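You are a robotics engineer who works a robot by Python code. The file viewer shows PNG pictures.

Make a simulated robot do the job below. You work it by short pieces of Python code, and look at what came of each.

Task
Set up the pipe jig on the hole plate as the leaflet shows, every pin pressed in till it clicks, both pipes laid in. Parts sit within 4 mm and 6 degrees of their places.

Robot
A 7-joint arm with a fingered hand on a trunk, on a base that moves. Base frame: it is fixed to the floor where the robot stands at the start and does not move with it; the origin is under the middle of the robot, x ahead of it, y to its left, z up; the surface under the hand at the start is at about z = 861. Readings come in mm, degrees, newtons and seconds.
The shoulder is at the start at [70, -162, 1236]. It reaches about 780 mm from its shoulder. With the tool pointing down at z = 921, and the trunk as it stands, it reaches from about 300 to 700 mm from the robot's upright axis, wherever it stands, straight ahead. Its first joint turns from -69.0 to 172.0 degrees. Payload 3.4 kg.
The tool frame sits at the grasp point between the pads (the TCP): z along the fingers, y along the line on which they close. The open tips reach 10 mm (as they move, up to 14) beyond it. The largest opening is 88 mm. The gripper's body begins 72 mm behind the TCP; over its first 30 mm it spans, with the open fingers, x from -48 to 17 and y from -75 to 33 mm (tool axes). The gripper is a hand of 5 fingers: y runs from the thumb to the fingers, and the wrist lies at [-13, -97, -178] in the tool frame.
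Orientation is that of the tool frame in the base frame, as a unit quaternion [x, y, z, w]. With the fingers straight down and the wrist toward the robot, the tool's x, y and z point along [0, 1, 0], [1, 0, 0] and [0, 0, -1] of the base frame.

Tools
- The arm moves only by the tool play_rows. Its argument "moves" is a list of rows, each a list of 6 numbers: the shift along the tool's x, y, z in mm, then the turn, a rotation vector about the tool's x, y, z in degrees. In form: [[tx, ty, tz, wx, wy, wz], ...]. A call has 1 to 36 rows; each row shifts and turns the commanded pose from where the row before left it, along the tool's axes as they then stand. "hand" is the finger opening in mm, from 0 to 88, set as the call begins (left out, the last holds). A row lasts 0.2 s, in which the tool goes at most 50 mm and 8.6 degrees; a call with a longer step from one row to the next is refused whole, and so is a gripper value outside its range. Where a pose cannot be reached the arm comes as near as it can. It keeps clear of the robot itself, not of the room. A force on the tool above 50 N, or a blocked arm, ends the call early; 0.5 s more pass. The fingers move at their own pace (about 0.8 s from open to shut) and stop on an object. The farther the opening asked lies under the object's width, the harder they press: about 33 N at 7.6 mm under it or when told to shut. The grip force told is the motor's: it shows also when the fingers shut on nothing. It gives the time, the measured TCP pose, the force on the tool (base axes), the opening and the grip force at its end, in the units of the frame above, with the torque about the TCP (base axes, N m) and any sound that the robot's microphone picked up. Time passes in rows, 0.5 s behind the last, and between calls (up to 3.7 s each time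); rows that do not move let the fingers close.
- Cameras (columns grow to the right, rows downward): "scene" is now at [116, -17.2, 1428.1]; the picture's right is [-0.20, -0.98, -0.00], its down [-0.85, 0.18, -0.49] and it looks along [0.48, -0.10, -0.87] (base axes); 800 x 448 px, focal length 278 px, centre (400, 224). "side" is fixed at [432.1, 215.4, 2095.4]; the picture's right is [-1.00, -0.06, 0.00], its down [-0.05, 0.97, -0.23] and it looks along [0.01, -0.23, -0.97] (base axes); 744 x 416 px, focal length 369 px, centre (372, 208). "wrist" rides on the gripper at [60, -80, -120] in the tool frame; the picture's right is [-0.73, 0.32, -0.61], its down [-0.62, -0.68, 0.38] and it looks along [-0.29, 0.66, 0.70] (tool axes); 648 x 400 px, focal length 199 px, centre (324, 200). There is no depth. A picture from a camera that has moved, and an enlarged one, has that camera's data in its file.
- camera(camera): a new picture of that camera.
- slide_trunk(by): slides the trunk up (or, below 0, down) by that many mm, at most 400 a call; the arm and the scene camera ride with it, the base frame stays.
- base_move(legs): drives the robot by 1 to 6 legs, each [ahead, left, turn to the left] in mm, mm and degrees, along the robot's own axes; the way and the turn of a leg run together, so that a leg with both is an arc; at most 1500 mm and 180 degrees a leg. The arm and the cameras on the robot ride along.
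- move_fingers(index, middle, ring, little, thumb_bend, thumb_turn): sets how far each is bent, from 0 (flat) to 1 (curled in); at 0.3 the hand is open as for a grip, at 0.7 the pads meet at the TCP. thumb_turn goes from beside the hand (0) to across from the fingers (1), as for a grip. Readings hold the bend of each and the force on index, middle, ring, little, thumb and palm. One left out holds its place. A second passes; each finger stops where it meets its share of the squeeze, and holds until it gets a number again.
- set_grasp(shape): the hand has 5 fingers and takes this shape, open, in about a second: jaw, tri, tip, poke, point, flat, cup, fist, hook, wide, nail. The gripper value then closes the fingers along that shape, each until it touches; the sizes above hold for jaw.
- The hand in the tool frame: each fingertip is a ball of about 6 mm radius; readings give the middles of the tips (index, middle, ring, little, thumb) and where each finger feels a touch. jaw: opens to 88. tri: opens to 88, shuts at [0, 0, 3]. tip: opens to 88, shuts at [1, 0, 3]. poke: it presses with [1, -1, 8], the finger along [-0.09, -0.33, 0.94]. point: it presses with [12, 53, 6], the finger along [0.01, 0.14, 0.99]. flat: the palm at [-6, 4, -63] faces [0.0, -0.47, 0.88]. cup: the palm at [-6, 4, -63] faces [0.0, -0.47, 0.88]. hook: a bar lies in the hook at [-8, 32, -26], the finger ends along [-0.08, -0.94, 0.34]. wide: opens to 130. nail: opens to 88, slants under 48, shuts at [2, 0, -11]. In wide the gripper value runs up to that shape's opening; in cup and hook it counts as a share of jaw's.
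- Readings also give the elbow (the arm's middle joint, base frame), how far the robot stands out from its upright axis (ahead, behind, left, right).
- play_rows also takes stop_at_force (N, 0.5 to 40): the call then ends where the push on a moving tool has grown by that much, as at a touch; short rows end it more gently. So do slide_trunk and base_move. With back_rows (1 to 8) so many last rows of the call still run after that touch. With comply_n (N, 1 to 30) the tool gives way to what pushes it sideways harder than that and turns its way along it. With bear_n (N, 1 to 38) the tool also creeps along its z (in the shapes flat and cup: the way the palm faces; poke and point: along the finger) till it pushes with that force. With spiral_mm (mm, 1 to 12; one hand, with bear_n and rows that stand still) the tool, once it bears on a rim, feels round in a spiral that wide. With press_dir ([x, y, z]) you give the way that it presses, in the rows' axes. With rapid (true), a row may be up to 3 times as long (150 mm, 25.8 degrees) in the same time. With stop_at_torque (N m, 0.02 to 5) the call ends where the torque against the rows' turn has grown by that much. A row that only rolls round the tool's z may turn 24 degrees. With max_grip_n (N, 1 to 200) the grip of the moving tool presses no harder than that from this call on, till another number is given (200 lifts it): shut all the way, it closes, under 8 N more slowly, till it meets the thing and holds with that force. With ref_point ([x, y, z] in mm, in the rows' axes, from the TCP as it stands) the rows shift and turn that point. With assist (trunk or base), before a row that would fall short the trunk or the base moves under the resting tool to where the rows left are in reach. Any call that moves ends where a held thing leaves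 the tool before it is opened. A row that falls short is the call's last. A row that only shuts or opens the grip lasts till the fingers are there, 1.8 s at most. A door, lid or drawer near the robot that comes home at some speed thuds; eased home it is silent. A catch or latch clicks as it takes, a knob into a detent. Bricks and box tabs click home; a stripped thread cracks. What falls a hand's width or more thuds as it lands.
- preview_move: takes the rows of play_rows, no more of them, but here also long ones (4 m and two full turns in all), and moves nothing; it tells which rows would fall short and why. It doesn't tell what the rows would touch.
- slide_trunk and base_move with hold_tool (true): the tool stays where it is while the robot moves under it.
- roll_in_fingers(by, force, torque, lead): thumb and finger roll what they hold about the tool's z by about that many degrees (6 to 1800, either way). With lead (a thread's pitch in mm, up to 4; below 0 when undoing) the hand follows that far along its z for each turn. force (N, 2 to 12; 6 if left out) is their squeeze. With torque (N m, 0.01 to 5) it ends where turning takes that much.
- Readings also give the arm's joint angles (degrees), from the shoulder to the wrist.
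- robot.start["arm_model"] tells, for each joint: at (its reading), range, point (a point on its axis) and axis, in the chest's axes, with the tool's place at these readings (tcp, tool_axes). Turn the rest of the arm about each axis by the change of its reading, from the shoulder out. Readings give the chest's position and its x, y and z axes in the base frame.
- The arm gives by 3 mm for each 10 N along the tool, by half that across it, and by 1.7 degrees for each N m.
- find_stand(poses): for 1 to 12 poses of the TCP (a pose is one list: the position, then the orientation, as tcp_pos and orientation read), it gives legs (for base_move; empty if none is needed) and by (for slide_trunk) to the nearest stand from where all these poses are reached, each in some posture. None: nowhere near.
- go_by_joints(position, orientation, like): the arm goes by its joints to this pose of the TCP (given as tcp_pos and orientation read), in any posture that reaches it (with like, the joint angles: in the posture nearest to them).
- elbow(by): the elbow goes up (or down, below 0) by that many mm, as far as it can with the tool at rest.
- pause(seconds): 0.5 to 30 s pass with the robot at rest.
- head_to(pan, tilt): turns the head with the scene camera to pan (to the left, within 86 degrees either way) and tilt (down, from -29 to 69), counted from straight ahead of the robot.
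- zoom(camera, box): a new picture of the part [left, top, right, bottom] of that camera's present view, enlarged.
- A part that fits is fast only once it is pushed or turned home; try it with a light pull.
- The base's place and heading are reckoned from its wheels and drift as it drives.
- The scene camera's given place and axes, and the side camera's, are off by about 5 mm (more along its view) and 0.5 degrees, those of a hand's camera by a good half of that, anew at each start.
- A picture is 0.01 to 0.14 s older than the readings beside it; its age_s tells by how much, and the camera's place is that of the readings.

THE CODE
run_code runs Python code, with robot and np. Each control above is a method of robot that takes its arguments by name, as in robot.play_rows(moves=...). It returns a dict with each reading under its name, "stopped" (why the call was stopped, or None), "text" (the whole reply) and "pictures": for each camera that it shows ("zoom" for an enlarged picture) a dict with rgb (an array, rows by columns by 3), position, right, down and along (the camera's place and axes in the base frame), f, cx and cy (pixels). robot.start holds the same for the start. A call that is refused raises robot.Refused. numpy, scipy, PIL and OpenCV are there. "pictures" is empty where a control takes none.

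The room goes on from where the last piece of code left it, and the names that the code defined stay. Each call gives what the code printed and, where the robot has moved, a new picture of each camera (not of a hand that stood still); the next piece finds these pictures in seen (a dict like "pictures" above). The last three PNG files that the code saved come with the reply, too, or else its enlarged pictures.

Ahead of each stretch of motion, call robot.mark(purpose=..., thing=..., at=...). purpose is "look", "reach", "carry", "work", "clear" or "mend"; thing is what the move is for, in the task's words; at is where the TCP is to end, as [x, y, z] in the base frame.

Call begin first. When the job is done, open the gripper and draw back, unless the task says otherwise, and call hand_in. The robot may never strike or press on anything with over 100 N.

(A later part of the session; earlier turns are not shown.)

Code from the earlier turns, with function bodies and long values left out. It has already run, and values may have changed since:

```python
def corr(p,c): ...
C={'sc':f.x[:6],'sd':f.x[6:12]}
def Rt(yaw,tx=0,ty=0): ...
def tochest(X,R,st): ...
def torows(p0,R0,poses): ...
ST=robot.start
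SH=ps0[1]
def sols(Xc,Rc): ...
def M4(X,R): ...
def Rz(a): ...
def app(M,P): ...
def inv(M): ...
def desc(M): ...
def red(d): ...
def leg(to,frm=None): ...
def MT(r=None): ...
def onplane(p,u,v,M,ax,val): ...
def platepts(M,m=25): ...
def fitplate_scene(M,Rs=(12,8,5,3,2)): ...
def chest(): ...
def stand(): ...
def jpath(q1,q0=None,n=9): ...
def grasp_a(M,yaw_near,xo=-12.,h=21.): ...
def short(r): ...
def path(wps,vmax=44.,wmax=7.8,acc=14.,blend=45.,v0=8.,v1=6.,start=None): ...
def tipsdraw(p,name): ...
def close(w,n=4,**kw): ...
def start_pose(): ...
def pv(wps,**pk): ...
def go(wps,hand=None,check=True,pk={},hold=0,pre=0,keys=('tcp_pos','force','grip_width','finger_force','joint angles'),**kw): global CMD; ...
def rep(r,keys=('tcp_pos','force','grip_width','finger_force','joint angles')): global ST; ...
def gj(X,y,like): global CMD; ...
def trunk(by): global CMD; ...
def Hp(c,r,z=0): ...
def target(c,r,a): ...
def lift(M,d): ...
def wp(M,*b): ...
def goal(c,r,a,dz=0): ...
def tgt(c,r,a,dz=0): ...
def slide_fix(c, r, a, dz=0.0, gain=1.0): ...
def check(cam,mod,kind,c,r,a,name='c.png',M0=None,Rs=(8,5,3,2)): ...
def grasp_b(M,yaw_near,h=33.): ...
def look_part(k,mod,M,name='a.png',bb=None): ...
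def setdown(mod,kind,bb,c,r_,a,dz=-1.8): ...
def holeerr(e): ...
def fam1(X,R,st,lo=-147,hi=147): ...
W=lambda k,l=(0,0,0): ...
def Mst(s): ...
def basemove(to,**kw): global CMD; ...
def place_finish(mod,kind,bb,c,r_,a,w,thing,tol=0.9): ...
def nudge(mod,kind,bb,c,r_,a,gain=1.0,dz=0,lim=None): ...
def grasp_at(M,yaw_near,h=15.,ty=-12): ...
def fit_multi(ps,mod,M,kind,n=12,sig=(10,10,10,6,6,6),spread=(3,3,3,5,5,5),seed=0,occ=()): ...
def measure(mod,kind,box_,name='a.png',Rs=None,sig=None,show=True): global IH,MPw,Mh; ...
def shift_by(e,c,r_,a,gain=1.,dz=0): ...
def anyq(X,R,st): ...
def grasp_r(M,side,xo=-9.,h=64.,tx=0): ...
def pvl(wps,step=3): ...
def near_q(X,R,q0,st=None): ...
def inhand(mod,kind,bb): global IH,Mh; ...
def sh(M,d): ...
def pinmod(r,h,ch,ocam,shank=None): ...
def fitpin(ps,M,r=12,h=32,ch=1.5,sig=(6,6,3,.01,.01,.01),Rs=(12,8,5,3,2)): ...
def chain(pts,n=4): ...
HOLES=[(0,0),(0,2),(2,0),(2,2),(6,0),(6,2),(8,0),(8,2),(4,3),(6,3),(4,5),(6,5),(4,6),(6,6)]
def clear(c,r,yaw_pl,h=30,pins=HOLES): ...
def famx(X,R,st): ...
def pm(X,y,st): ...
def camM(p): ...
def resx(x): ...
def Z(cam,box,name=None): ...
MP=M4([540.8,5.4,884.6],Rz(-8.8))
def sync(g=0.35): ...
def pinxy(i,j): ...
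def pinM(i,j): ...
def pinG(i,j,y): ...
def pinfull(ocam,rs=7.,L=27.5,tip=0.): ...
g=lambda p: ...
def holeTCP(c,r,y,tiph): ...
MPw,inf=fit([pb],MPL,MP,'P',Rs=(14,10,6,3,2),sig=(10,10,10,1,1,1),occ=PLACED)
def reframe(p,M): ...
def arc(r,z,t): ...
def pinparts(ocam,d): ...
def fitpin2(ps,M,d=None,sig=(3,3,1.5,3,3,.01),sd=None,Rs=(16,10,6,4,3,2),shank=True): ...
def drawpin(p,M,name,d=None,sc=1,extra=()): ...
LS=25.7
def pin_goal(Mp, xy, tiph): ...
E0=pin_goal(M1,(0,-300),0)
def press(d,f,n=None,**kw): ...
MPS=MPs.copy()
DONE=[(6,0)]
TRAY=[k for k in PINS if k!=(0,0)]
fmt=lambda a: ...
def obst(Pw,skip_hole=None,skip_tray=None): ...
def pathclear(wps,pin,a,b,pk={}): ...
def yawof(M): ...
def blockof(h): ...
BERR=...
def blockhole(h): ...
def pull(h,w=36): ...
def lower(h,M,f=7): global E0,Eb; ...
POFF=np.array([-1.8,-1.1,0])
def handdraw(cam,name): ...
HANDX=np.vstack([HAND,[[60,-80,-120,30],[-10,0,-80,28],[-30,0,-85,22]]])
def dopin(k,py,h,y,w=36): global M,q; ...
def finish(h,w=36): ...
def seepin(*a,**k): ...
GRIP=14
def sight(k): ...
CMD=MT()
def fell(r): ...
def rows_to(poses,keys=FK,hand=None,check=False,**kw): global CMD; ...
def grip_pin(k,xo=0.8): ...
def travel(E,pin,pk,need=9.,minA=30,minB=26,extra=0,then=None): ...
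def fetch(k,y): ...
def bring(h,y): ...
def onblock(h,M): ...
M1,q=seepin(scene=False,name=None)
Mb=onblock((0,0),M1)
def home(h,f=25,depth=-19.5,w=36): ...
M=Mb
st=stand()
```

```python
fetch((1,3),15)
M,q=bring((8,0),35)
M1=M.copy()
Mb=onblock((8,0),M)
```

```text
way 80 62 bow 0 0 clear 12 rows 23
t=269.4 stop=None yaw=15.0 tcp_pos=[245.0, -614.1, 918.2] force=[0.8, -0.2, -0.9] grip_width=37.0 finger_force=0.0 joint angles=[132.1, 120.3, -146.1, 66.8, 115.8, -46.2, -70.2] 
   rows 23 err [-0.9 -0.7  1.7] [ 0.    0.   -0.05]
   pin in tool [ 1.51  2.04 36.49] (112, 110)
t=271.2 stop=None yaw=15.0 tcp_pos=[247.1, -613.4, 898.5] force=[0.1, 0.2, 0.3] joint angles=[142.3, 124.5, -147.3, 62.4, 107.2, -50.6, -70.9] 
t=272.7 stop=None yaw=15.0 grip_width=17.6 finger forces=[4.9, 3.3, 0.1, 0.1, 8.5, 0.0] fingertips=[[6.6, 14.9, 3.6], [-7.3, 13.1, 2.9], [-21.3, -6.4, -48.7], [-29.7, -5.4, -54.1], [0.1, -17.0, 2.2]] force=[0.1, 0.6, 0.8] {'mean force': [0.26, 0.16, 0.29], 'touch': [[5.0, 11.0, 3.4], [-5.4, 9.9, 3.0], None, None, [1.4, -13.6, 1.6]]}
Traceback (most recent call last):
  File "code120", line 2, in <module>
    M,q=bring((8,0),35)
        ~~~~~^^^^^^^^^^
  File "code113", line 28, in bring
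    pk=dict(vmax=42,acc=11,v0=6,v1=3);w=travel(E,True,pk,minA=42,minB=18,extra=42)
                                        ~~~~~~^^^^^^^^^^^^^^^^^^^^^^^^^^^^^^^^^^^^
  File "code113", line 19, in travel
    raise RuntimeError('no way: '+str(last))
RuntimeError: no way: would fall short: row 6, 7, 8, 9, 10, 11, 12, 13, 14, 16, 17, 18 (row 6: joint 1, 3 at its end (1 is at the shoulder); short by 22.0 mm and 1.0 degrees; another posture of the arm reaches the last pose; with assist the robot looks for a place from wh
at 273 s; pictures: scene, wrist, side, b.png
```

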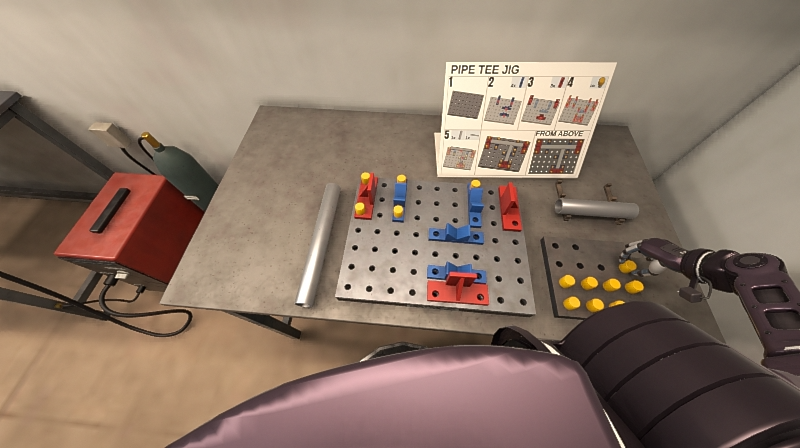

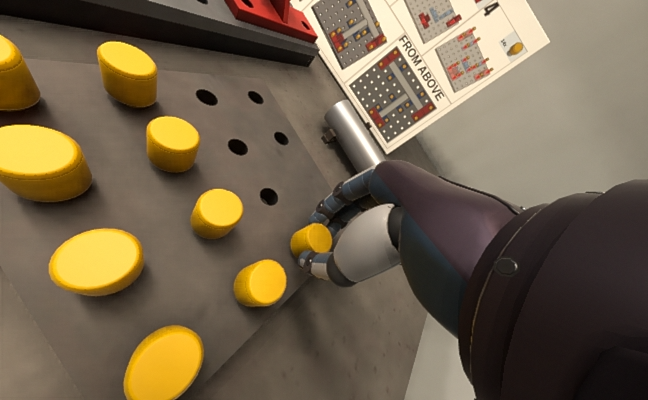

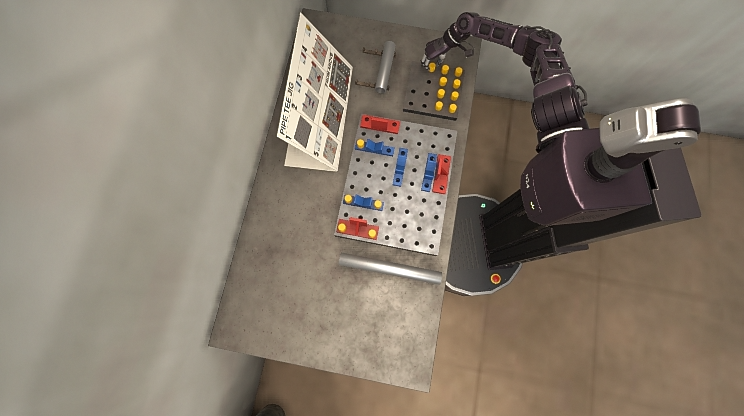

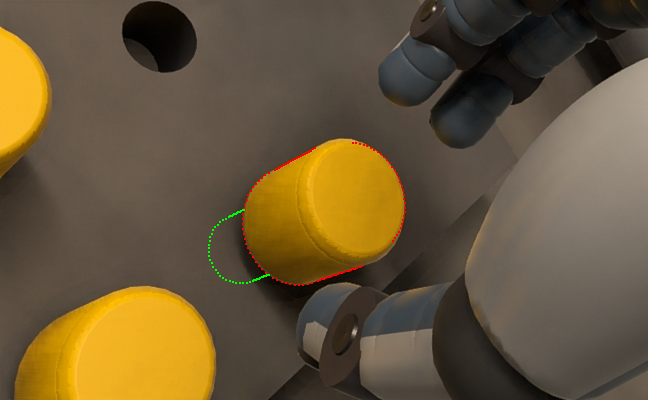

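```python
print([ (j['range']) for j in robot.start['arm_model']['joints']] if isinstance(robot.start['arm_model'],dict) and 'joints' in robot.start['arm_model'] else robot.start['arm_model'])
print(ST['joint angles'],ST['elbow'])
h=(8,0)
for y in (20,35,45):
    X=Hp(*h,19+LS+16.5+40)
    s=sols(*tochest(X,Rt(y),stand()));Q,m,el=s
    ok=m>8
    d=np.abs(Q-np.array(ST['joint angles'])).max(1);i=np.argsort(np.where(ok,d,999))[:3]
    print(y,[(Q[k].round(0).tolist(),round(m[k]),round(d[k])) for k in i])
pk=dict(vmax=42,acc=11,v0=6,v1=3)
for y in (20,35):
  E=M4(Hp(*h,19+LS+16.5),Rt(y))
  for hA in (42,60):
    a=lift(CMD,hA);b=lift(E,40)
    for off in ([0,0,0],[60,-40,0],[-60,30,0],[-60,60,0],[0,0,60]):
      for ym in (-20,15,50):
        w=[wp(a,12),((a[:3,3]+b[:3,3])/2+off,ym,200),wp(b,30),wp(E)]
        t=robot.preview_move(moves=torows(*start_pose(),path(w,**pk)[:36]))['text']
        print(y,hA,off,ym,t[:110])
```

```text
, ([96.0, 66.0, -136.0, 71.0, 155.0, -31.0, -75.0], 9, 59)]
20 42 [0, 0, 0] -20 would fall short: row 8, 9, 10, 11, 12, 13 (row 8: joint 1, 3 at its end (1 is at the shoulder); short by 29.0
20 42 [0, 0, 0] 15 would fall short: row 8, 9, 10, 11, 12, 13 (row 8: joint 1, 3 at its end (1 is at the shoulder); short by 21.0
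20 42 [0, 0, 0] 50 would fall short: row 7, 8, 9, 10, 11, 12, 13, 15 (row 7: joint 1, 3, 6 at its end (1 is at the shoulder); sho
20 42 [60, -40, 0] -20 would fall short: row 7, 8, 9, 10, 11, 12, 13, 14 (row 7: joint 1, 3 at its end (1 is at the shoulder); short 
20 42 [60, -40, 0] 15 would fall short: row 6, 7, 8, 9, 10, 11, 12, 13, 14 (row 6: joint 1, 3 at its end (1 is at the shoulder); sho
20 42 [60, -40, 0] 50 would fall short: row 6, 7, 8, 9, 11, 12, 13, 15 (row 6: joint 1, 3 at its end (1 is at the shoulder); short b
20 42 [-60, 30, 0] -20 would fall short: row 9, 10, 11, 12, 13, 14, 15 (row 9: joint 1, 2, 3 at its end (1 is at the shoulder); short
20 42 [-60, 30, 0] 15 every row is in reach
fingertips at the last pose, as now bent (base frame): [[492.0, -378.0, 942.0], [495.0, 
20 42 [-60, 30, 0] 50 would fall short: row 8, 9, 10, 11, 12, 13, 15 (row 8: joint 1, 3, 6 at its end (1 is at the shoulder); short 
20 42 [-60, 60, 0] -20 would fall short: row 9, 10, 11, 12, 13, 14, 15 (row 9: joint 2, 3 at its end (1 is at the shoulder); short by
20 42 [-60, 60, 0] 15 every row is in reach
fingertips at the last pose, as now bent (base frame): [[491.0, -378.0, 942.0], [495.0, 
20 42 [-60, 60, 0] 50 would fall short: row 8, 9, 10, 11, 12, 13 (row 8: joint 3, 6 at its end (1 is at the shoulder); short by 9.0 
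20 42 [0, 0, 60] -20 every row is in reach
fingertips at the last pose, as now bent (base frame): [[492.0, -378.0, 942.0], [495.0, 
20 42 [0, 0, 60] 15 every row is in reach
fingertips at the last pose, as now bent (base frame): [[491.0, -378.0, 942.0], [495.0, 
20 42 [0, 0, 60] 50 would fall short: row 8, 9, 10, 11, 12, 13, 15 (row 8: joint 1, 3, 6 at its end (1 is at the shoulder); short 
20 60 [0, 0, 0] -20 every row is in reach
fingertips at the last pose, as now bent (base frame): [[491.0, -378.0, 942.0], [495.0, 
20 60 [0, 0, 0] 15 would fall short: row 8, 9, 10, 11, 12, 13 (row 8: joint 1, 3 at its end (1 is at the shoulder); short by 12.0
20 60 [0, 0, 0] 50 would fall short: row 7, 8, 9, 10, 11, 12, 13, 15 (row 7: joint 1, 3, 6 at its end (1 is at the shoulder); sho
20 60 [60, -40, 0] -20 would fall short: row 7, 8, 9, 10, 11, 12, 13, 14 (row 7: joint 1, 3 at its end (1 is at the shoulder); short 
20 60 [60, -40, 0] 15 would fall short: row 7, 8, 9, 10, 11, 12, 13, 14 (row 7: joint 1, 3 at its end (1 is at the shoulder); short 
20 60 [60, -40, 0] 50 would fall short: row 6, 7, 8, 9, 11, 12, 13, 15 (row 6: joint 1, 3 at its end (1 is at the shoulder); short b
20 60 [-60, 30, 0] -20 every row is in reach
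fingertips at the last pose, as now bent (base frame): [[492.0, -378.0, 942.0], [495.0, 
20 60 [-60, 30, 0] 15 every row is in reach
fingertips at the last pose, as now bent (base frame): [[492.0, -378.0, 942.0], [495.0, 
20 60 [-60, 30, 0] 50 would fall short: row 9, 10, 11, 12, 13, 14 (row 9: joint 1, 3, 6 at its end (1 is at the shoulder); short by 
20 60 [-60, 60, 0] -20 would fall short: row 9, 10, 11, 12, 13, 14, 15 (row 9: joint 2, 3 at its end (1 is at the shoulder); short by
20 60 [-60, 60, 0] 15 every row is in reach
fingertips at the last pose, as now bent (base frame): [[491.0, -378.0, 942.0], [495.0, 
20 60 [-60, 60, 0] 50 would fall short: row 9, 10, 11, 12, 13, 14 (row 9: joint 3, 6 at its end (1 is at the shoulder); short by 16.
20 60 [0, 0, 60] -20 every row is in reach
fingertips at the last pose, as now bent (base frame): [[492.0, -378.0, 942.0], [495.0, 
20 60 [0, 0, 60] 15 every row is in reach
fingertips at the last pose, as now bent (base frame): [[491.0, -378.0, 942.0], [495.0, 
20 60 [0, 0, 60] 50 every row is in reach
fingertips at the last pose, as now bent (base frame): [[491.0, -378.0, 942.0], [495.0, 
35 42 [0, 0, 0] -20 would fall short: row 8, 9, 10, 11, 12, 13, 14, 15 (row 8: joint 1, 3 at its end (1 is at the shoulder); short
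35 42 [0, 0, 0] 15 would fall short: row 8, 9, 10, 11, 12, 13, 15 (row 8: joint 1, 3 at its end (1 is at the shoulder); short by 
35 42 [0, 0, 0] 50 would fall short: row 7, 8, 9, 10, 11, 12, 13, 15 (row 7: joint 1, 3, 6 at its end (1 is at the shoulder); sho
35 42 [60, -40, 0] -20 would fall short: row 7, 8, 9, 10, 11, 12, 13, 14, 15 (row 7: joint 1, 3 at its end (1 is at the shoulder); sh
35 42 [60, -40, 0] 15 would fall short: row 6, 7, 8, 9, 10, 11, 12, 13, 14 (row 6: joint 1, 3 at its end (1 is at the shoulder); sho
35 42 [60, -40, 0] 50 would fall short: row 6, 7, 8, 9, 10, 11, 12, 13, 14 (row 6: joint 1, 3 at its end (1 is at the shoulder); sho
35 42 [-60, 30, 0] -20 would fall short: row 9, 10, 11, 12, 13, 14, 15, 16 (row 9: joint 1, 2, 3 at its end (1 is at the shoulder); s
35 42 [-60, 30, 0] 15 would fall short: row 9, 10, 11, 12, 13 (row 9: joint 1, 3 at its end (1 is at the shoulder); short by 34.0 mm
35 42 [-60, 30, 0] 50 would fall short: row 8, 9, 10, 11, 12, 13, 15 (row 8: joint 3, 6 at its end (1 is at the shoulder); short by 
35 42 [-60, 60, 0] -20 would fall short: row 9, 10, 11, 12, 13, 14, 15, 16 (row 9: joint 2, 3 at its end (1 is at the shoulder); shor
35 42 [-60, 60, 0] 15 every row is in reach
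fingertips at the last pose, as now bent (base frame): [[488.0, -376.0, 942.0], [495.0, 
35 42 [-60, 60, 0] 50 would fall short: row 8, 9, 10, 11, 12, 13, 15 (row 8: joint 3, 6 at its end (1 is at the shoulder); short by 
35 42 [0, 0, 60] -20 every row is in reach
fingertips at the last pose, as now bent (base frame): [[488.0, -376.0, 942.0], [495.0, 
35 42 [0, 0, 60] 15 every row is in reach
fingertips at the last pose, as now bent (base frame): [[488.0, -376.0, 942.0], [495.0, 
35 42 [0, 0, 60] 50 would fall short: row 8, 9, 10, 11, 12, 13, 15 (row 8: joint 1, 3, 6 at its end (1 is at the shoulder); short 
35 60 [0, 0, 0] -20 every row is in reach
fingertips at the last pose, as now bent (base frame): [[488.0, -376.0, 942.0], [495.0, 
35 60 [0, 0, 0] 15 would fall short: row 8, 9, 10, 11, 12, 13, 15 (row 8: joint 1, 3 at its end (1 is at the shoulder); short by 
35 60 [0, 0, 0] 50 would fall short: row 7, 8, 9, 10, 11, 12, 13, 15 (row 7: joint 1, 3, 6 at its end (1 is at the shoulder); sho
35 60 [60, -40, 0] -20 would fall short: row 7, 8, 9, 10, 11, 12, 13, 14, 15 (row 7: joint 1, 3 at its end (1 is at the shoulder); sh
35 60 [60, -40, 0] 15 would fall short: row 7, 8, 9, 10, 11, 12, 13, 14 (row 7: joint 1, 3 at its end (1 is at the shoulder); short 
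35 60 [60, -40, 0] 50 would fall short: row 6, 7, 8, 9, 10, 11, 12, 13, 14 (row 6: joint 1, 3 at its end (1 is at the shoulder); sho
35 60 [-60, 30, 0] -20 would fall short: row 10, 11, 12, 13, 14, 15, 16 (row 10: joint 1, 2, 3 at its end (1 is at the shoulder); sho
35 60 [-60, 30, 0] 15 every row is in reach
fingertips at the last pose, as now bent (base frame): [[488.0, -376.0, 942.0], [495.0, 
35 60 [-60, 30, 0] 50 would fall short: row 9, 10, 11, 12, 13, 14 (row 9: joint 3, 6 at its end (1 is at the shoulder); short by 28.
35 60 [-60, 60, 0] -20 would fall short: row 9, 10, 11, 12, 13, 14, 15, 16 (row 9: joint 2, 3 at its end (1 is at the shoulder); shor
35 60 [-60, 60, 0] 15 every row is in reach
fingertips at the last pose, as now bent (base frame): [[488.0, -376.0, 942.0], [495.0, 
35 60 [-60, 60, 0] 50 would fall short: row 9, 10, 11, 12, 13 (row 9: joint 3, 6 at its end (1 is at the shoulder); short by 24.0 mm
35 60 [0, 0, 60] -20 every row is in reach
fingertips at the last pose, as now bent (base frame): [[488.0, -375.0, 942.0], [495.0, 
35 60 [0, 0, 60] 15 every row is in reach
fingertips at the last pose, as now bent (base frame): [[488.0, -376.0, 942.0], [495.0, 
35 60 [0, 0, 60] 50 every row is in reach
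fingertips at the last pose, as now bent (base frame): [[488.0, -376.0, 942.0], [495.0,
at 273 s; pictures: scene, wrist, side
```

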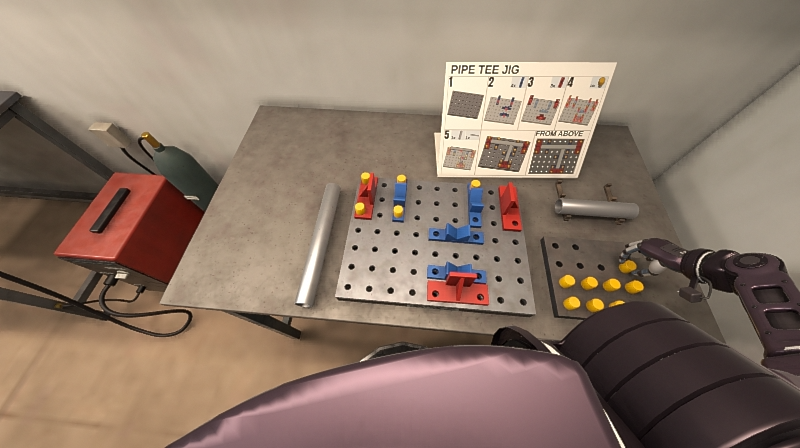

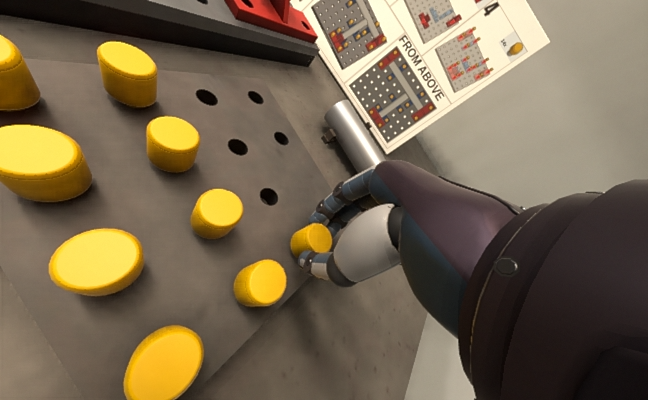

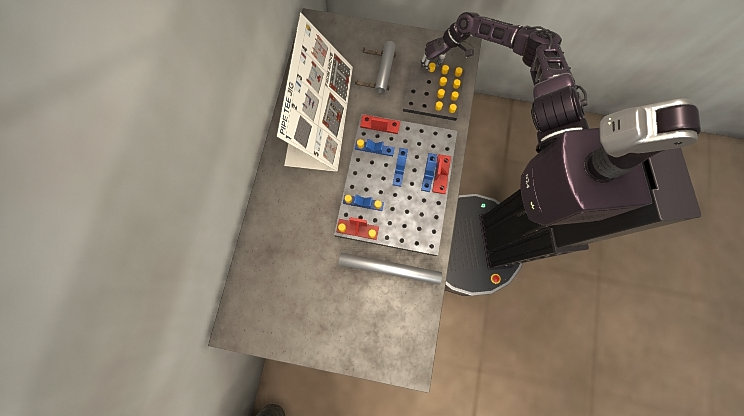

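```python
def travel(E,pin,pk,need=9.,minA=30,minB=26,extra=0,then=None,opts=((0,0,0),(0,0,50),(50,0,0),(0,-25,50),(30,25,0),(30,-25,0),(0,0,90),(100,0,0))):
    c=CMD;cands=[]
    for hA in (minA,minA+15,minA+30,minA+50,minA+70,minA+90):
        for hB in (minB,minB+15,minB+30,minB+50,minB+70,minB+95):
            cands.append((hA+hB+0.1*abs(c[2,3]+hA-E[2,3]-hB),hA,hB))
    mid=(c[:3,3]+E[:3,3])/2;out=mid[:2]-app(chest(),SH)[:2];out=np.r_[out/np.linalg.norm(out),0];ym=yawof(c)+((yawof(E)-yawof(c)+180)%360-180)/2
    last=None
    for bow,dy,dz in opts:
        for _,hA,hB in sorted(cands):
            a=lift(c,hA);b=lift(E,hB)
            w=[wp(a,min(hA-minA+12,40))]+([((a[:3,3]+b[:3,3])/2+out*bow+[0,0,dz],ym+dy,200)] if bow or dz or dy else [])+[wp(b,min(hB-minB+12,40)),wp(E)]
            cl,n=pathclear(w,pin,None,None,pk)
            if cl>=need and n<=32:
                ps=path(w,**pk)+[wp(lift(E,-extra*t)) for t in (0.33,0.66,1)]
                t=robot.preview_move(moves=torows(*start_pose(),ps))['text']
                if t.startswith('every row'): print('   way',hA,hB,'bow',bow,dy,dz,'clear',round(cl),'rows',n);return w
                last=t[:250];break
    raise RuntimeError('no way: '+str(last))
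h=(8,0);pk=dict(vmax=42,acc=11,v0=6,v1=3)
E=M4(Hp(*h,19+LS+16.5),Rt(35));a=lift(CMD,60);b=lift(E,40)
w=[wp(a,25),((a[:3,3]+b[:3,3])/2+[0,0,60],10,200),wp(b,30),wp(E)]
print(pathclear(w,True,None,None,pk))
t=robot.preview_move(moves=torows(*start_pose(),path(w,**pk)+[wp(lift(E,-42*t)) for t in (0.33,0.66,1)]))['text'];print(t[:60])
assert t.startswith('every row') and pathclear(w,True,None,None,pk)[0]>8
robot.mark(purpose='carry',thing='pin',at=Hp(*h,29).tolist())
r=go(w,check=False,pk=pk);sync()
assert r['stopped'] is None and not fell(r)
M,q=seepin();print('   in hand',desc(inv(MT())@MPw@M))
M1=M.copy();Mb=onblock(h,M)
```

```text
(np.float64(19.23066483097375), 15)
every row is in reach
fingertips at the last pose, as now be
t=276.7 stop=None yaw=35.1 tcp_pos=[479.8, -391.0, 947.1] force=[0.2, -0.1, -0.4] grip_width=16.4 finger_force=14.0 joint angles=[76.8, 68.0, -114.2, 72.8, 133.1, -23.4, -53.5] 
   rows 15 err [ 0.2 -1.1  1.3] [-0.15 -0.05  0.08]
plate [540.45   5.4  884.54  -8.81] 23 | pin head [  -0.27 -399.77   44.78] tip [   0.43 -399.97   19.09] tilt [-1.6  0.4] [(79, 73), (55, 52)]
   with scene: tip [   0.56 -399.95   18.83] tilt [-1.5  0.5] 85 [(80, 73), (55, 52), (77, 66), (27, 26)]
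   in hand [  1.59   0.25  17.99   0.16  -1.22 179.22]
   by the block: tip [   0.42 -399.86   18.69] 364 298 0.34 block seen at [ 0.16 -0.08  0.07  0.   -0.08  0.06]
at 277 s; pictures: scene, wrist, side, a.png
```

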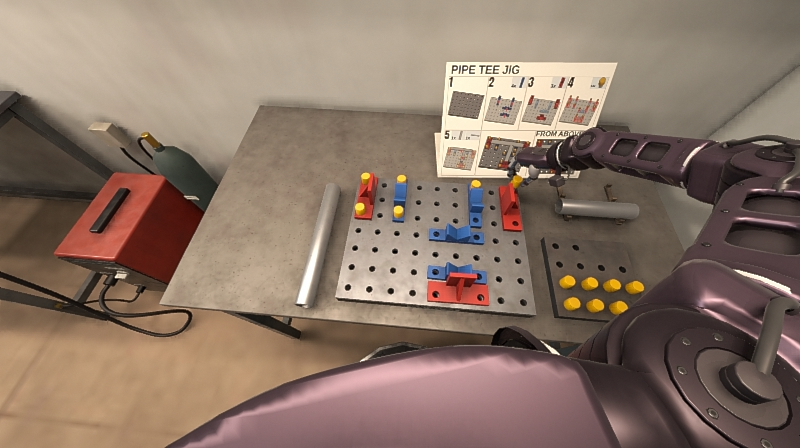

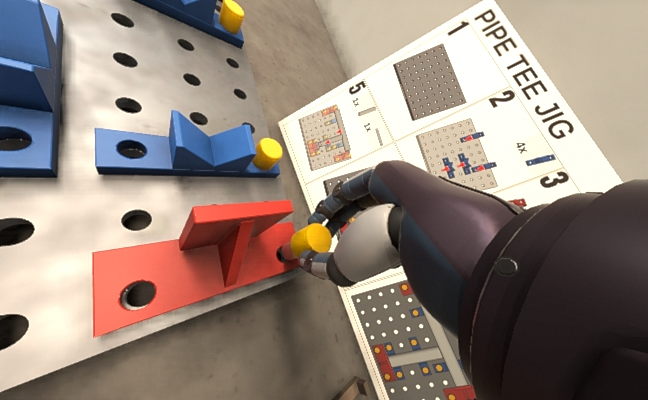

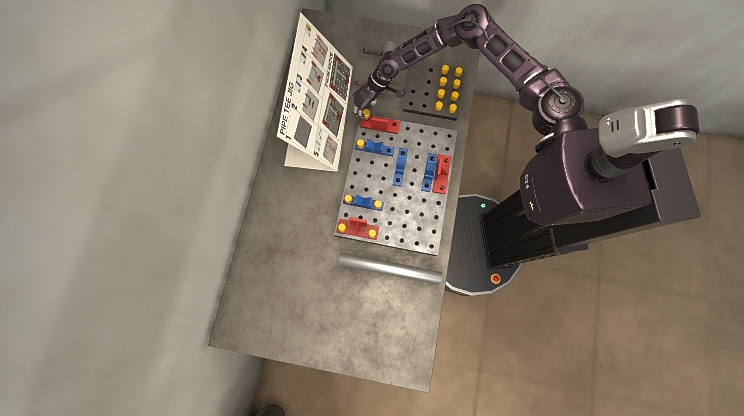

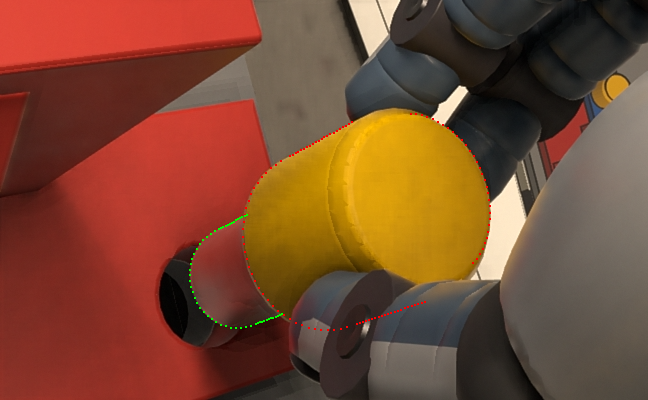

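```python
M=Mb
tip=lower((8,0),M)
if tip<1.5: print(home((8,0)))
```

```text
t=279.1 stop=None yaw=35.0 tcp_pos=[479.6, -390.7, 925.0] force=[-0.2, 1.1, 3.9] torque=[0.01, 0.0, 0.01] grip_width=16.4 finger forces=[8.2, 6.8, 0.1, 0.0, 13.9, 0.0] 
   tip height by reading -2.6
t=280.7 stop=None yaw=34.8 tcp_pos=[481.0, -390.2, 915.6] force=[0.1, 0.6, 11.4] torque=[0.04, -0.06, 0.03] grip_width=15.6 finger forces=[13.1, 12.8, 0.0, 0.0, 22.5, 0.1] fingertips=[[7.8, 13.7, 2.8], [-6.4, 13.2, 2.6], [-22.9, -3.7, -55.2], [-30.6, -4.0, -58.8], [-0.8, -15.9, 1.9]] {'touch': [[6.5, 10.8, 3.2], [-3.5, 11.0, 6.0], None, None, [-0.9, -11.8, 2.5]], 'heard': 'snap'}
   snap True tip -12.0
t=281.5 stop=None yaw=35.1 tcp_pos=[481.2, -391.3, 915.1] force=[1.8, 0.4, -5.0] 
t=283.2 stop=None yaw=34.9 grip_width=36.7 force=[-0.5, 0.6, -0.1] {'mean force': [0.61, 0.0, -1.12]}
scene rel [ 0.04 -0.57  0.78] 195 0.26 356 334 0.32
True
at 283 s; pictures: scene, wrist, side, 713_zoom.png
```

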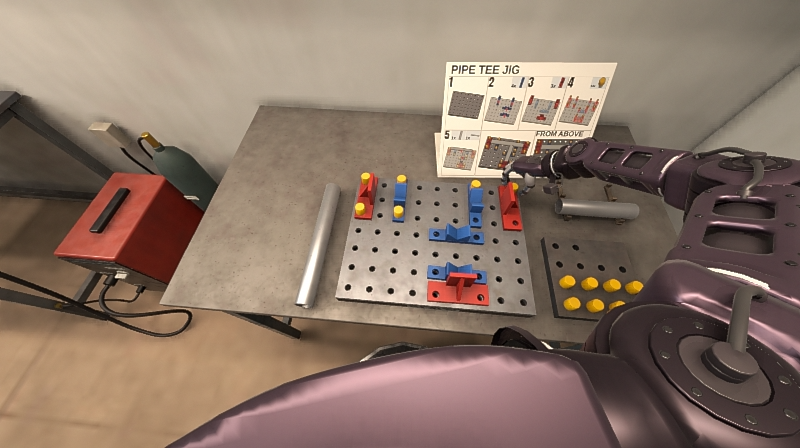

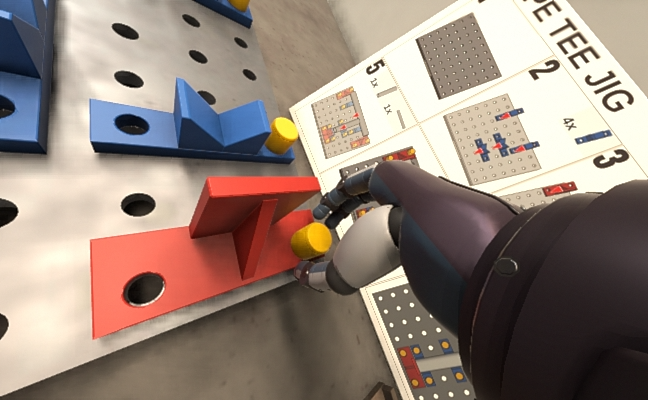

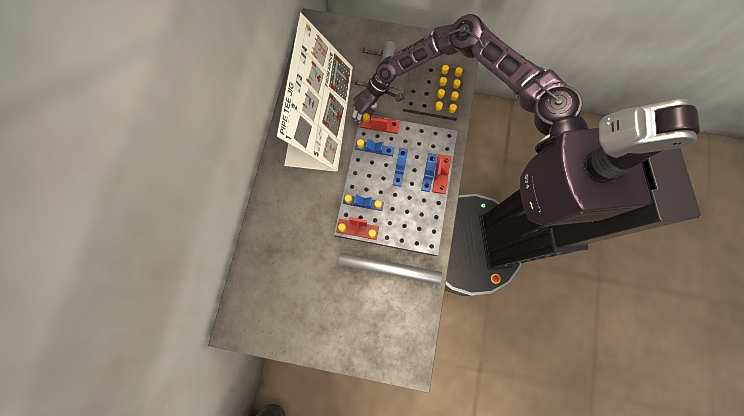

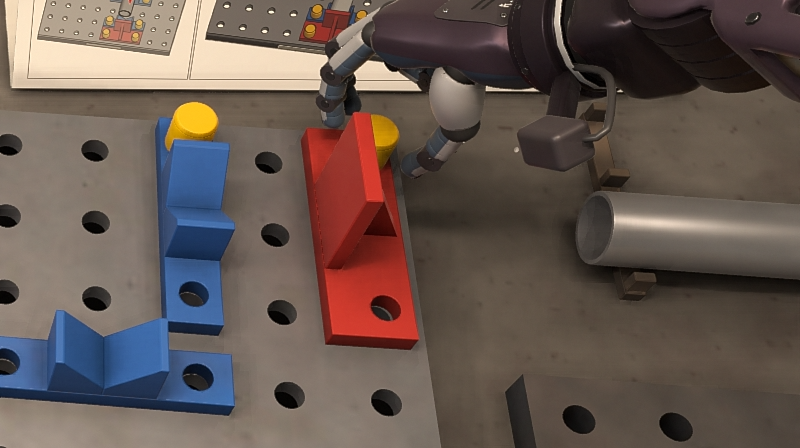

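```python
BERR[8,1]=(0.04,-0.57,0.78)
st=stand();P2=(-220,-10,0,1321)
for k in TRAY: print(k,pinG(*k,0)[:3,3].round(0),[round(pm(pinG(*k,0)[:3,3],y,P2)) for y in (-60,-45,-30,-15,0,15,25,35,50,70,90)])
allp=HOLES
for h in [(6,2),(8,2),(4,3),(6,3),(4,5),(4,6),(6,5),(6,6)]:
    ys=list(range(-75,110,15))
    print(h,'P2',[round(pm(Hp(*h,29),y,P2)) for y in ys]);print('     P1',[round(pm(Hp(*h,29),y,st)) for y in ys]);print('  clear',[round(clear(*h,y+8.8)) for y in ys])
print(ys)
```

```text
(2, 0) [ 219. -458.  894.] [19, 28, 38, 48, 53, 55, 45, 37, 26, -99, -99]
(2, 1) [ 212. -507.  894.] [25, 35, 47, 56, 53, 43, 35, 24, -99, -99, -99]
(2, 2) [ 204. -556.  894.] [32, 41, 53, 47, 37, 22, -99, -99, -99, -99, -99]
(2, 3) [ 197. -606.  894.] [39, 43, 38, 28, 4, -99, -99, -99, -99, -99, -99]
(3, 0) [ 170. -450.  894.] [18, 26, 34, 38, 43, 39, 43, 41, 30, 18, 5]
(3, 1) [ 162. -499.  894.] [24, 33, 43, 47, 53, 38, 41, 33, 22, -99, -99]
(3, 2) [ 155. -549.  894.] [30, 43, 53, 54, 38, 41, 32, 20, -99, -99, -99]
(3, 3) [ 147. -598.  894.] [38, 53, 52, 40, 32, 11, -99, -99, -99, -99, -99]
(6, 2) P2 [13, 16, 22, 27, 36, 43, 41, 31, 10, -99, -99, -99, -99]
     P1 [2, 3, 5, 8, 17, 21, 24, 28, 34, 40, 40, 30, 23]
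  clear [1, -6, -8, -8, -8, -8, -8, -8, -5, 2, 8, 9, 7]
(8, 2) P2 [15, 21, 27, 35, 43, 37, 27, -99, -99, -99, -99, -99, -99]
     P1 [6, 8, 10, 18, 24, 27, 32, 38, 44, 40, 30, 22, 14]
  clear [15, 18, 11, 9, 4, 0, -7, -7, -9, -7, -8, -8, -9]
(4, 3) P2 [7, 11, 15, 18, 26, 33, 41, 47, 46, 39, 23, -99, -99]
     P1 [-4, 0, 2, 2, 4, 10, 13, 16, 20, 25, 31, 37, 34]
  clear [-8, -8, -5, 2, 8, 9, 7, 0, -7, -9, -9, -9, -9]
(6, 3) P2 [10, 13, 16, 24, 31, 40, 47, 47, 44, 31, 7, -99, -99]
     P1 [-2, -2, -1, 2, 10, 11, 14, 18, 23, 29, 35, 35, 28]
  clear [-9, -6, 1, 3, 2, -2, -1, -6, -8, -8, -8, -8, -8]
(4, 5) P2 [5, 6, 7, 11, 15, 22, 29, 33, 38, 44, 41, 34, 25]
     P1 [1, -2, -6, -99, -99, -99, -99, -99, 1, 5, 9, 14, 19]
  clear [-9, -8, -8, -3, 2, 2, 1, -6, -11, -9, -9, -9, -9]
(4, 6) P2 [1, 3, 4, 6, 8, 16, 18, 22, 26, 32, 38, 37, 31]
     P1 [-1, -4, -99, -99, -99, -99, -99, -99, -99, -99, 0, 5, 9]
  clear [-7, -7, -9, -7, -8, -8, -9, -8, -7, -1, 7, 6, 0]
(6, 5) P2 [4, 4, 8, 13, 22, 28, 31, 36, 42, 45, 35, 26, 19]
     P1 [-6, -99, -99, -99, -99, -99, -99, 0, 4, 9, 14, 18, 22]
  clear [-9, -8, -9, -4, 2, 2, 1, -6, -8, -8, -8, -8, -9]
(6, 6) P2 [1, 2, 3, 7, 15, 17, 20, 25, 30, 37, 39, 32, 24]
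     P1 [-99, -99, -99, -99, -99, -99, -99, -99, -99, 1, 5, 9, 13]
  clear [11, 13, 6, 3, 2, -2, -7, -8, -9, -9, -7, -7, -9]
[-75, -60, -45, -30, -15, 0, 15, 30, 45, 60, 75, 90, 105]
at 283 s; pictures: none, as the robot has not moved
```

```python
fetch((2,2),50)
h=(6,2)
M,q=bring(h,84)
M1=M.copy();Mb=onblock(h,M)
```

```text
way 30 12 bow 0 0 0 clear 12 rows 13
t=288.6 stop=None yaw=50.1 tcp_pos=[206.2, -556.9, 917.9] force=[0.0, -0.4, -0.6] grip_width=37.2 finger_force=0.1 joint angles=[-45.2, 55.2, 37.8, 70.8, 109.8, -69.8, -95.4] 
   rows 13 err [ 2.  -0.5  1.4] [-0.11  0.04  0.12]
   pin in tool [ 2.06  0.19 35.83] (96, 91)
t=289.7 stop=None yaw=50.1 tcp_pos=[203.3, -557.8, 896.0] force=[-1.0, -0.3, 1.0] joint angles=[-41.4, 54.2, 34.1, 67.2, 109.2, -69.4, -98.3] 
t=291.2 stop=None yaw=50.1 grip_width=18.9 finger forces=[3.4, 4.2, 0.1, 0.0, 7.1, 0.0] fingertips=[[7.5, 14.5, 2.6], [-7.3, 14.8, 2.9], [-20.8, -6.5, -48.3], [-29.9, -7.7, -53.7], [0.5, -17.7, 1.6]] force=[0.6, 1.2, 0.9] {'mean force': [0.27, 0.42, 0.3], 'touch': [[5.3, 11.3, 4.0], [-6.5, 11.6, 4.1], None, None, [0.4, -12.1, 2.4]]}
   way 57 18 bow 0 0 0 clear 12 rows 15
t=295.2 stop=None yaw=84.3 tcp_pos=[395.3, -276.7, 944.5] force=[-0.2, -0.4, -0.4] grip_width=18.7 finger_force=14.0 joint angles=[21.9, 56.4, -30.1, 87.9, 93.3, -69.5, -69.9] 
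   rows 15 err [-0.8 -0.9 -1.3] [-0.24 -0.22  0.27]
plate [540.63   5.08 884.47  -8.87] 267 | pin head [ -99.31 -299.62   42.34] tip [ -99.26 -298.05   16.69] tilt [-0.1 -3.5] [(66, 62), (43, 43)]
   with scene: tip [ -99.26 -298.05   16.68] tilt [-0.1 -3.5] 252 [(66, 61), (43, 42), (87, 87), (54, 54)]
   in hand [ -0.82   1.24  17.55   0.2   -0.07 176.31]
   by the block: tip [ -99.53 -298.26   17.22] 192 130 0.53 block seen at [ 0.27  0.13 -0.53 -0.1  -0.02  0.04]
at 295 s; pictures: scene, wrist, side, b.png, a.png
```

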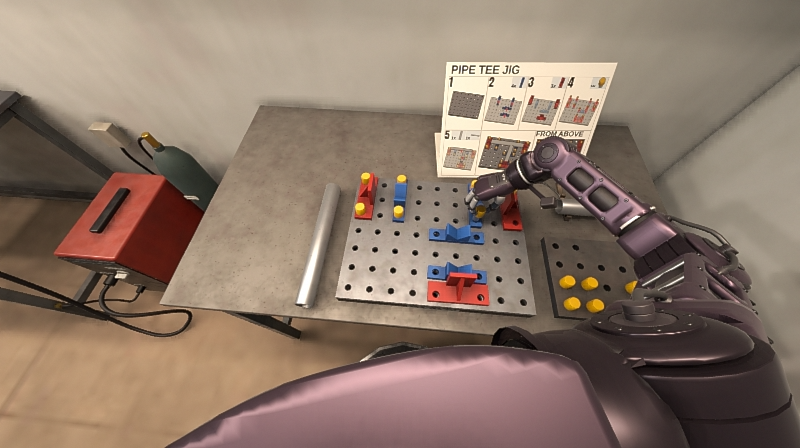

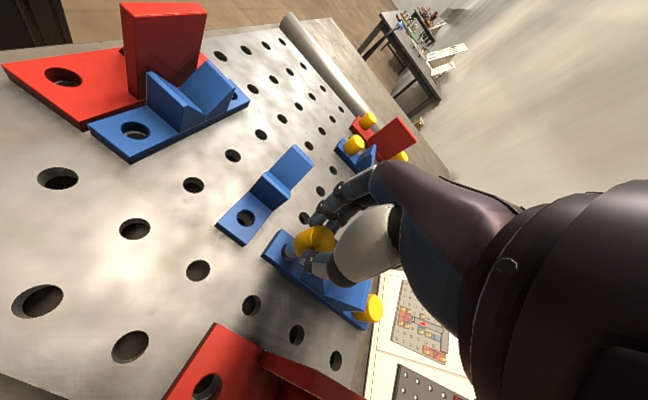

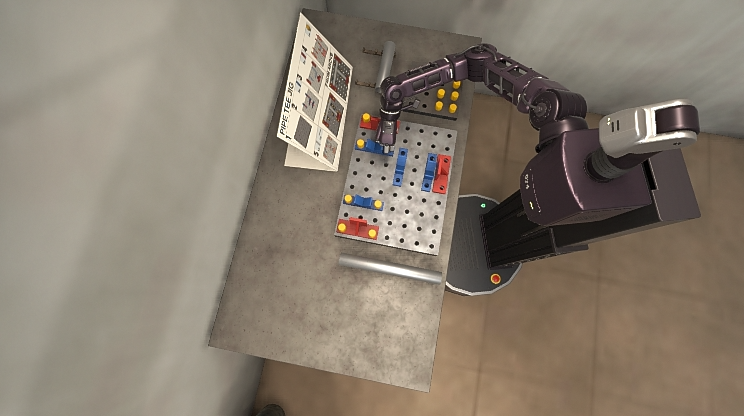

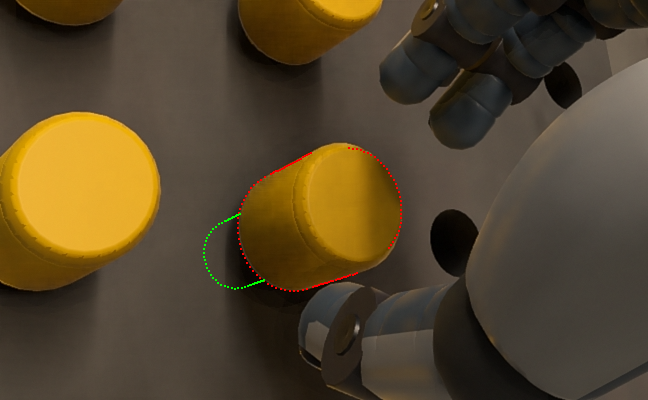

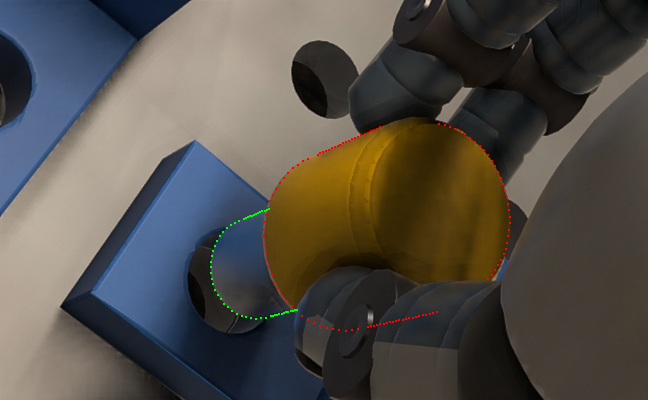

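```python
M=M1
print(finish((6,2)))
```

```text
t=297.1 stop=None yaw=84.0 tcp_pos=[395.9, -275.5, 926.1] force=[-0.2, -0.9, 1.9] torque=[-0.04, 0.03, -0.01] grip_width=18.8 finger forces=[5.6, 7.3, 0.1, 0.0, 12.0, 0.1] 
   tip height by reading -2.6
t=299.0 stop=None yaw=84.3 tcp_pos=[392.8, -275.8, 914.7] force=[-2.7, -0.2, 10.9] torque=[0.06, 0.0, 0.01] grip_width=15.4 finger forces=[11.0, 10.9, 0.0, 0.1, 21.7, 0.0] fingertips=[[7.9, 12.2, 3.4], [-9.5, 14.3, 3.1], [-21.4, -4.2, -54.8], [-30.6, -4.6, -59.4], [0.6, -15.9, 2.0]] {'touch': [[6.2, 8.5, 2.8], [-7.2, 11.8, 5.3], None, None, [-0.5, -11.4, 1.7]], 'heard': 'snap'}
   snap True tip -14.0
t=300.1 stop=None yaw=84.3 tcp_pos=[395.2, -275.3, 916.0] force=[-0.5, 0.6, -7.3] 
t=302.4 stop=None yaw=84.2 grip_width=35.1 force=[0.0, -0.3, 0.0] {'mean force': [0.31, 0.01, -0.58]}
scene rel [ 0.22  0.04 -0.14] 268 0.27 84 76 0.32
True
at 302 s; pictures: scene, wrist, side, 736_zoom.png
```

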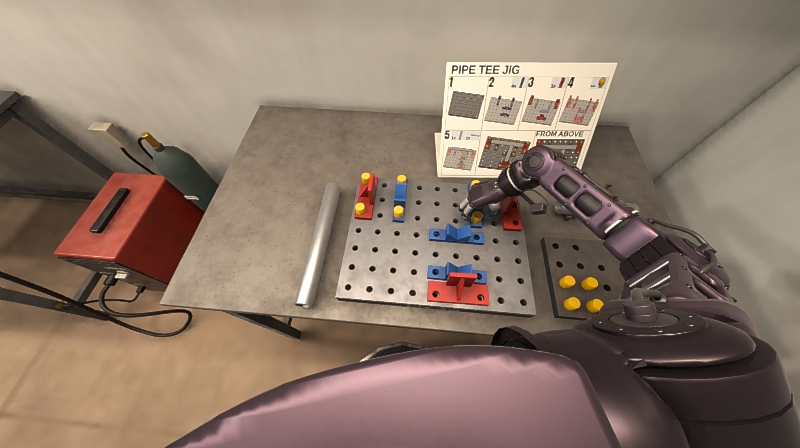

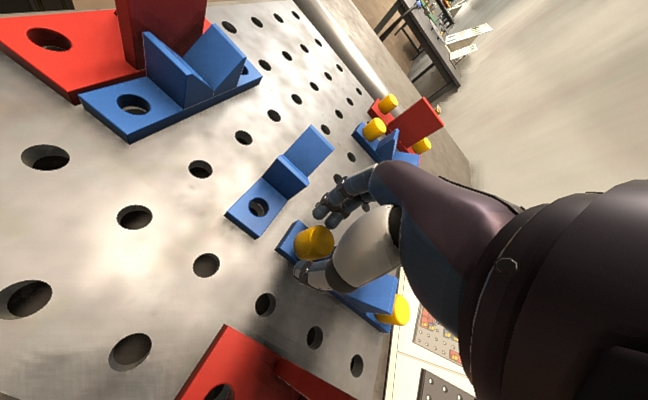

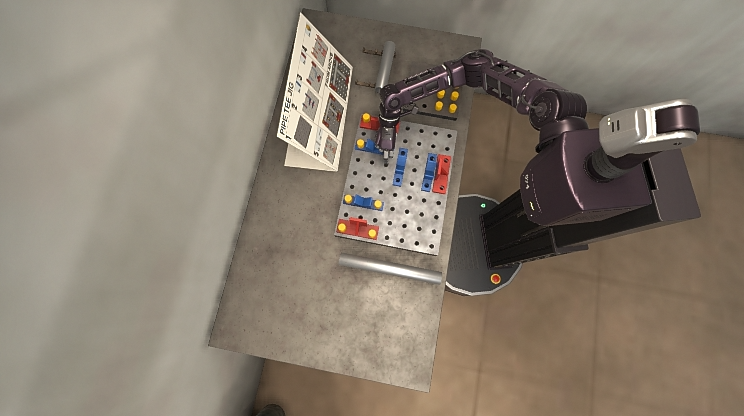

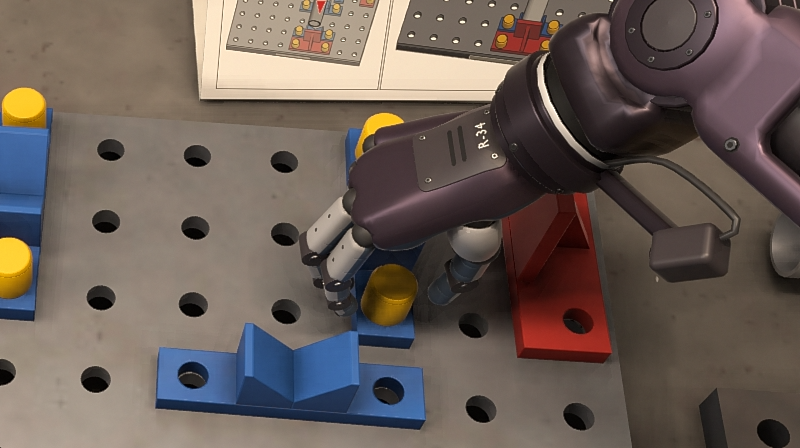

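```python
BERR[6,1]=(0.2,0.0,-0.14)
MPS,_=fitplate_scene(MPS,Rs=(5,3,2));print(desc(MP),desc(MPS),desc(inv(MPS)@MP),POFF)
DM=inv(chest())@MP@inv(MPS)@chest()
x,y,hd=ST['robot x, y, heading']
Bnow=M4([x,y,0],Rz(hd));Bto=M4([-220,-10,0],Rz(0))
G=pinG(2,0,35);Epre=Bnow@inv(Bto)@M4([G[0,3],G[1,3],990],G[:3,:3]);print(desc(Epre)[:3],yawof(Epre))
w=[wp(lift(CMD,78),30),wp(Epre)];pk=dict(vmax=44,acc=12,v0=8,v1=8)
print(pathclear(w,False,None,None,pk))
# clearance while the base moves
print(min((obst(app(M4([x+(-220-x)*t,y+(-10-y)*t,0],Rz(hd*(1-t)))@inv(Bnow)@Epre,HANDX[:,:3]))-HANDX[:,3]).min() for t in np.linspace(0,1,15)))
print(robot.preview_move(moves=torows(*start_pose(),path(w,**pk)))['text'][:80])
```

```text
plate [542.85   2.66 880.77  -8.71  -0.01  -0.04] 815 803 0.37
[540.8   5.4 884.6  -8.8   0.    0. ] [542.85   2.66 880.77  -8.71  -0.01  -0.04] [-2.44  2.39  3.84 -0.09  0.01  0.04] [-1.8 -1.1  0. ]
[ 427.92 -439.3   990.  ] 42.9
(np.float64(19.893048989269115), 11)
50.439581288112684
every row is in reach
fingertips at the last pose, as now bent (base frame): [[4
at 302 s; pictures: scene, wrist, side, 739_zoom.png
```

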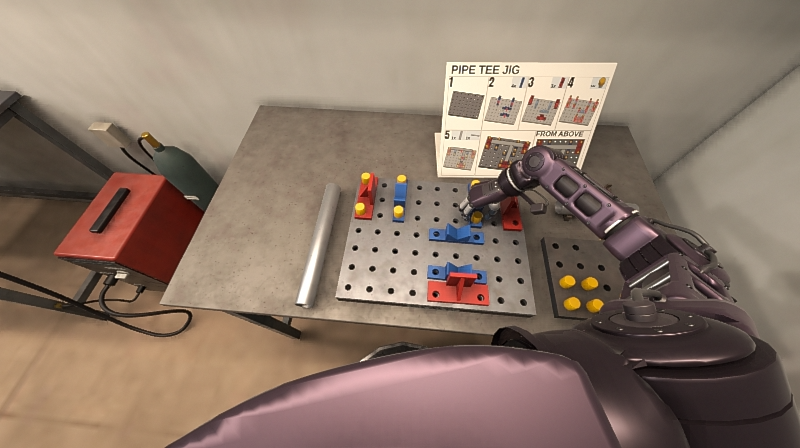

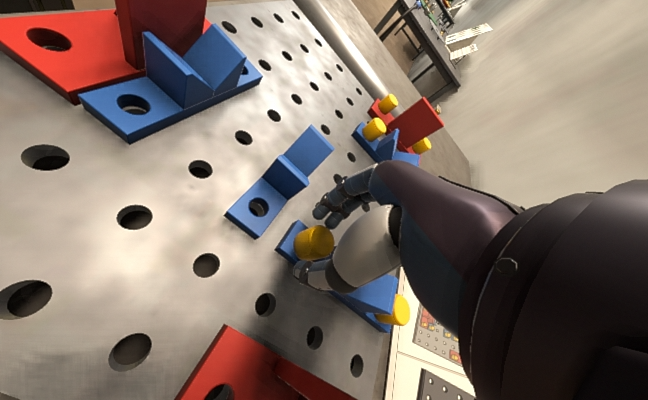

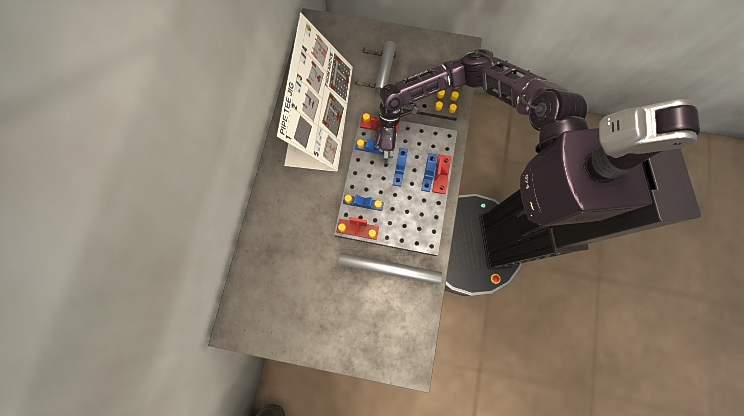

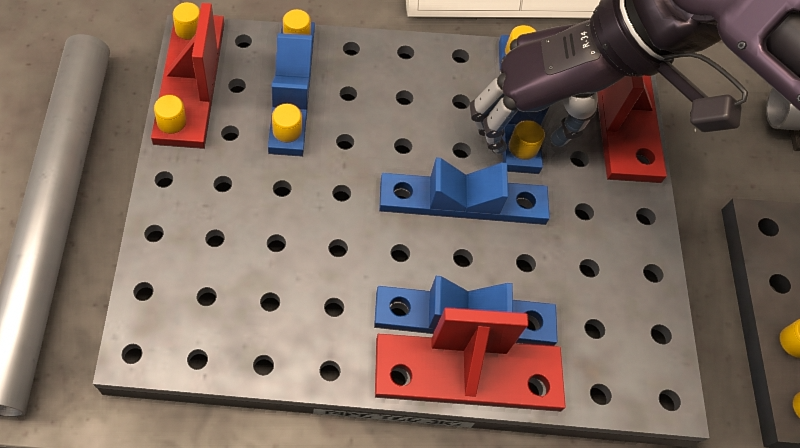

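```python
PV={}
PV['long_P1']=reframe(corr(Z('scene',[235,170,405,320]),C['sc']),MPS)
Epre[2,3]=980
robot.mark(purpose='reach',thing='pin',at=G[:3,3].tolist())
w=[wp(lift(CMD,78),30),wp(Epre)];print(pathclear(w,False,None,None,pk))
r=go(w,hand=37,pk=pk);sync()
Cb=inv(M4([*ST['robot x, y, heading'][:2],0],Rz(ST['robot x, y, heading'][2])))@CMD
r=basemove((-220,-10,0))
print(desc(M4([*ST['robot x, y, heading'][:2],0],Rz(ST['robot x, y, heading'][2]))@Cb),desc(MT()))
MPS,p=fitplate_scene(MPS)
Mn=chest()@DM@inv(chest())@MPS;print(desc(Mn))
```

```text
(np.float64(13.203580142080035), 11)
t=305.1 stop=None yaw=43.1 tcp_pos=[427.4, -440.0, 979.9] force=[0.7, -0.1, 0.2] grip_width=35.8 finger_force=0.0 joint angles=[14.4, 73.3, -26.3, 76.8, 107.0, -50.4, -55.4] 
   rows 11 err [-0.5 -0.7 -0.1] [0.05 0.1  0.22]
t=306.9 stop=None yaw=35.1 tcp_pos=[217.1, -457.3, 981.0] force=[0.1, 0.3, 0.2] grip_width=35.8 robot x, y, heading=[-219.4, -14.4, -0.1] chest position=[-221.5, -16.3, 1323.4] 
[ 219.08 -462.94  979.97  124.9     0.    180.  ] [ 217.1  -457.3   981.    125.13    0.15 -179.95]
plate [540.76   2.45 880.38  -8.71   0.06  -0.03] 841 841 0.32
[539.17   5.21 884.25  -8.8    0.06   0.02]
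at 307 s; pictures: scene, wrist, side, 742_zoom.png, 747_zoom.png
```

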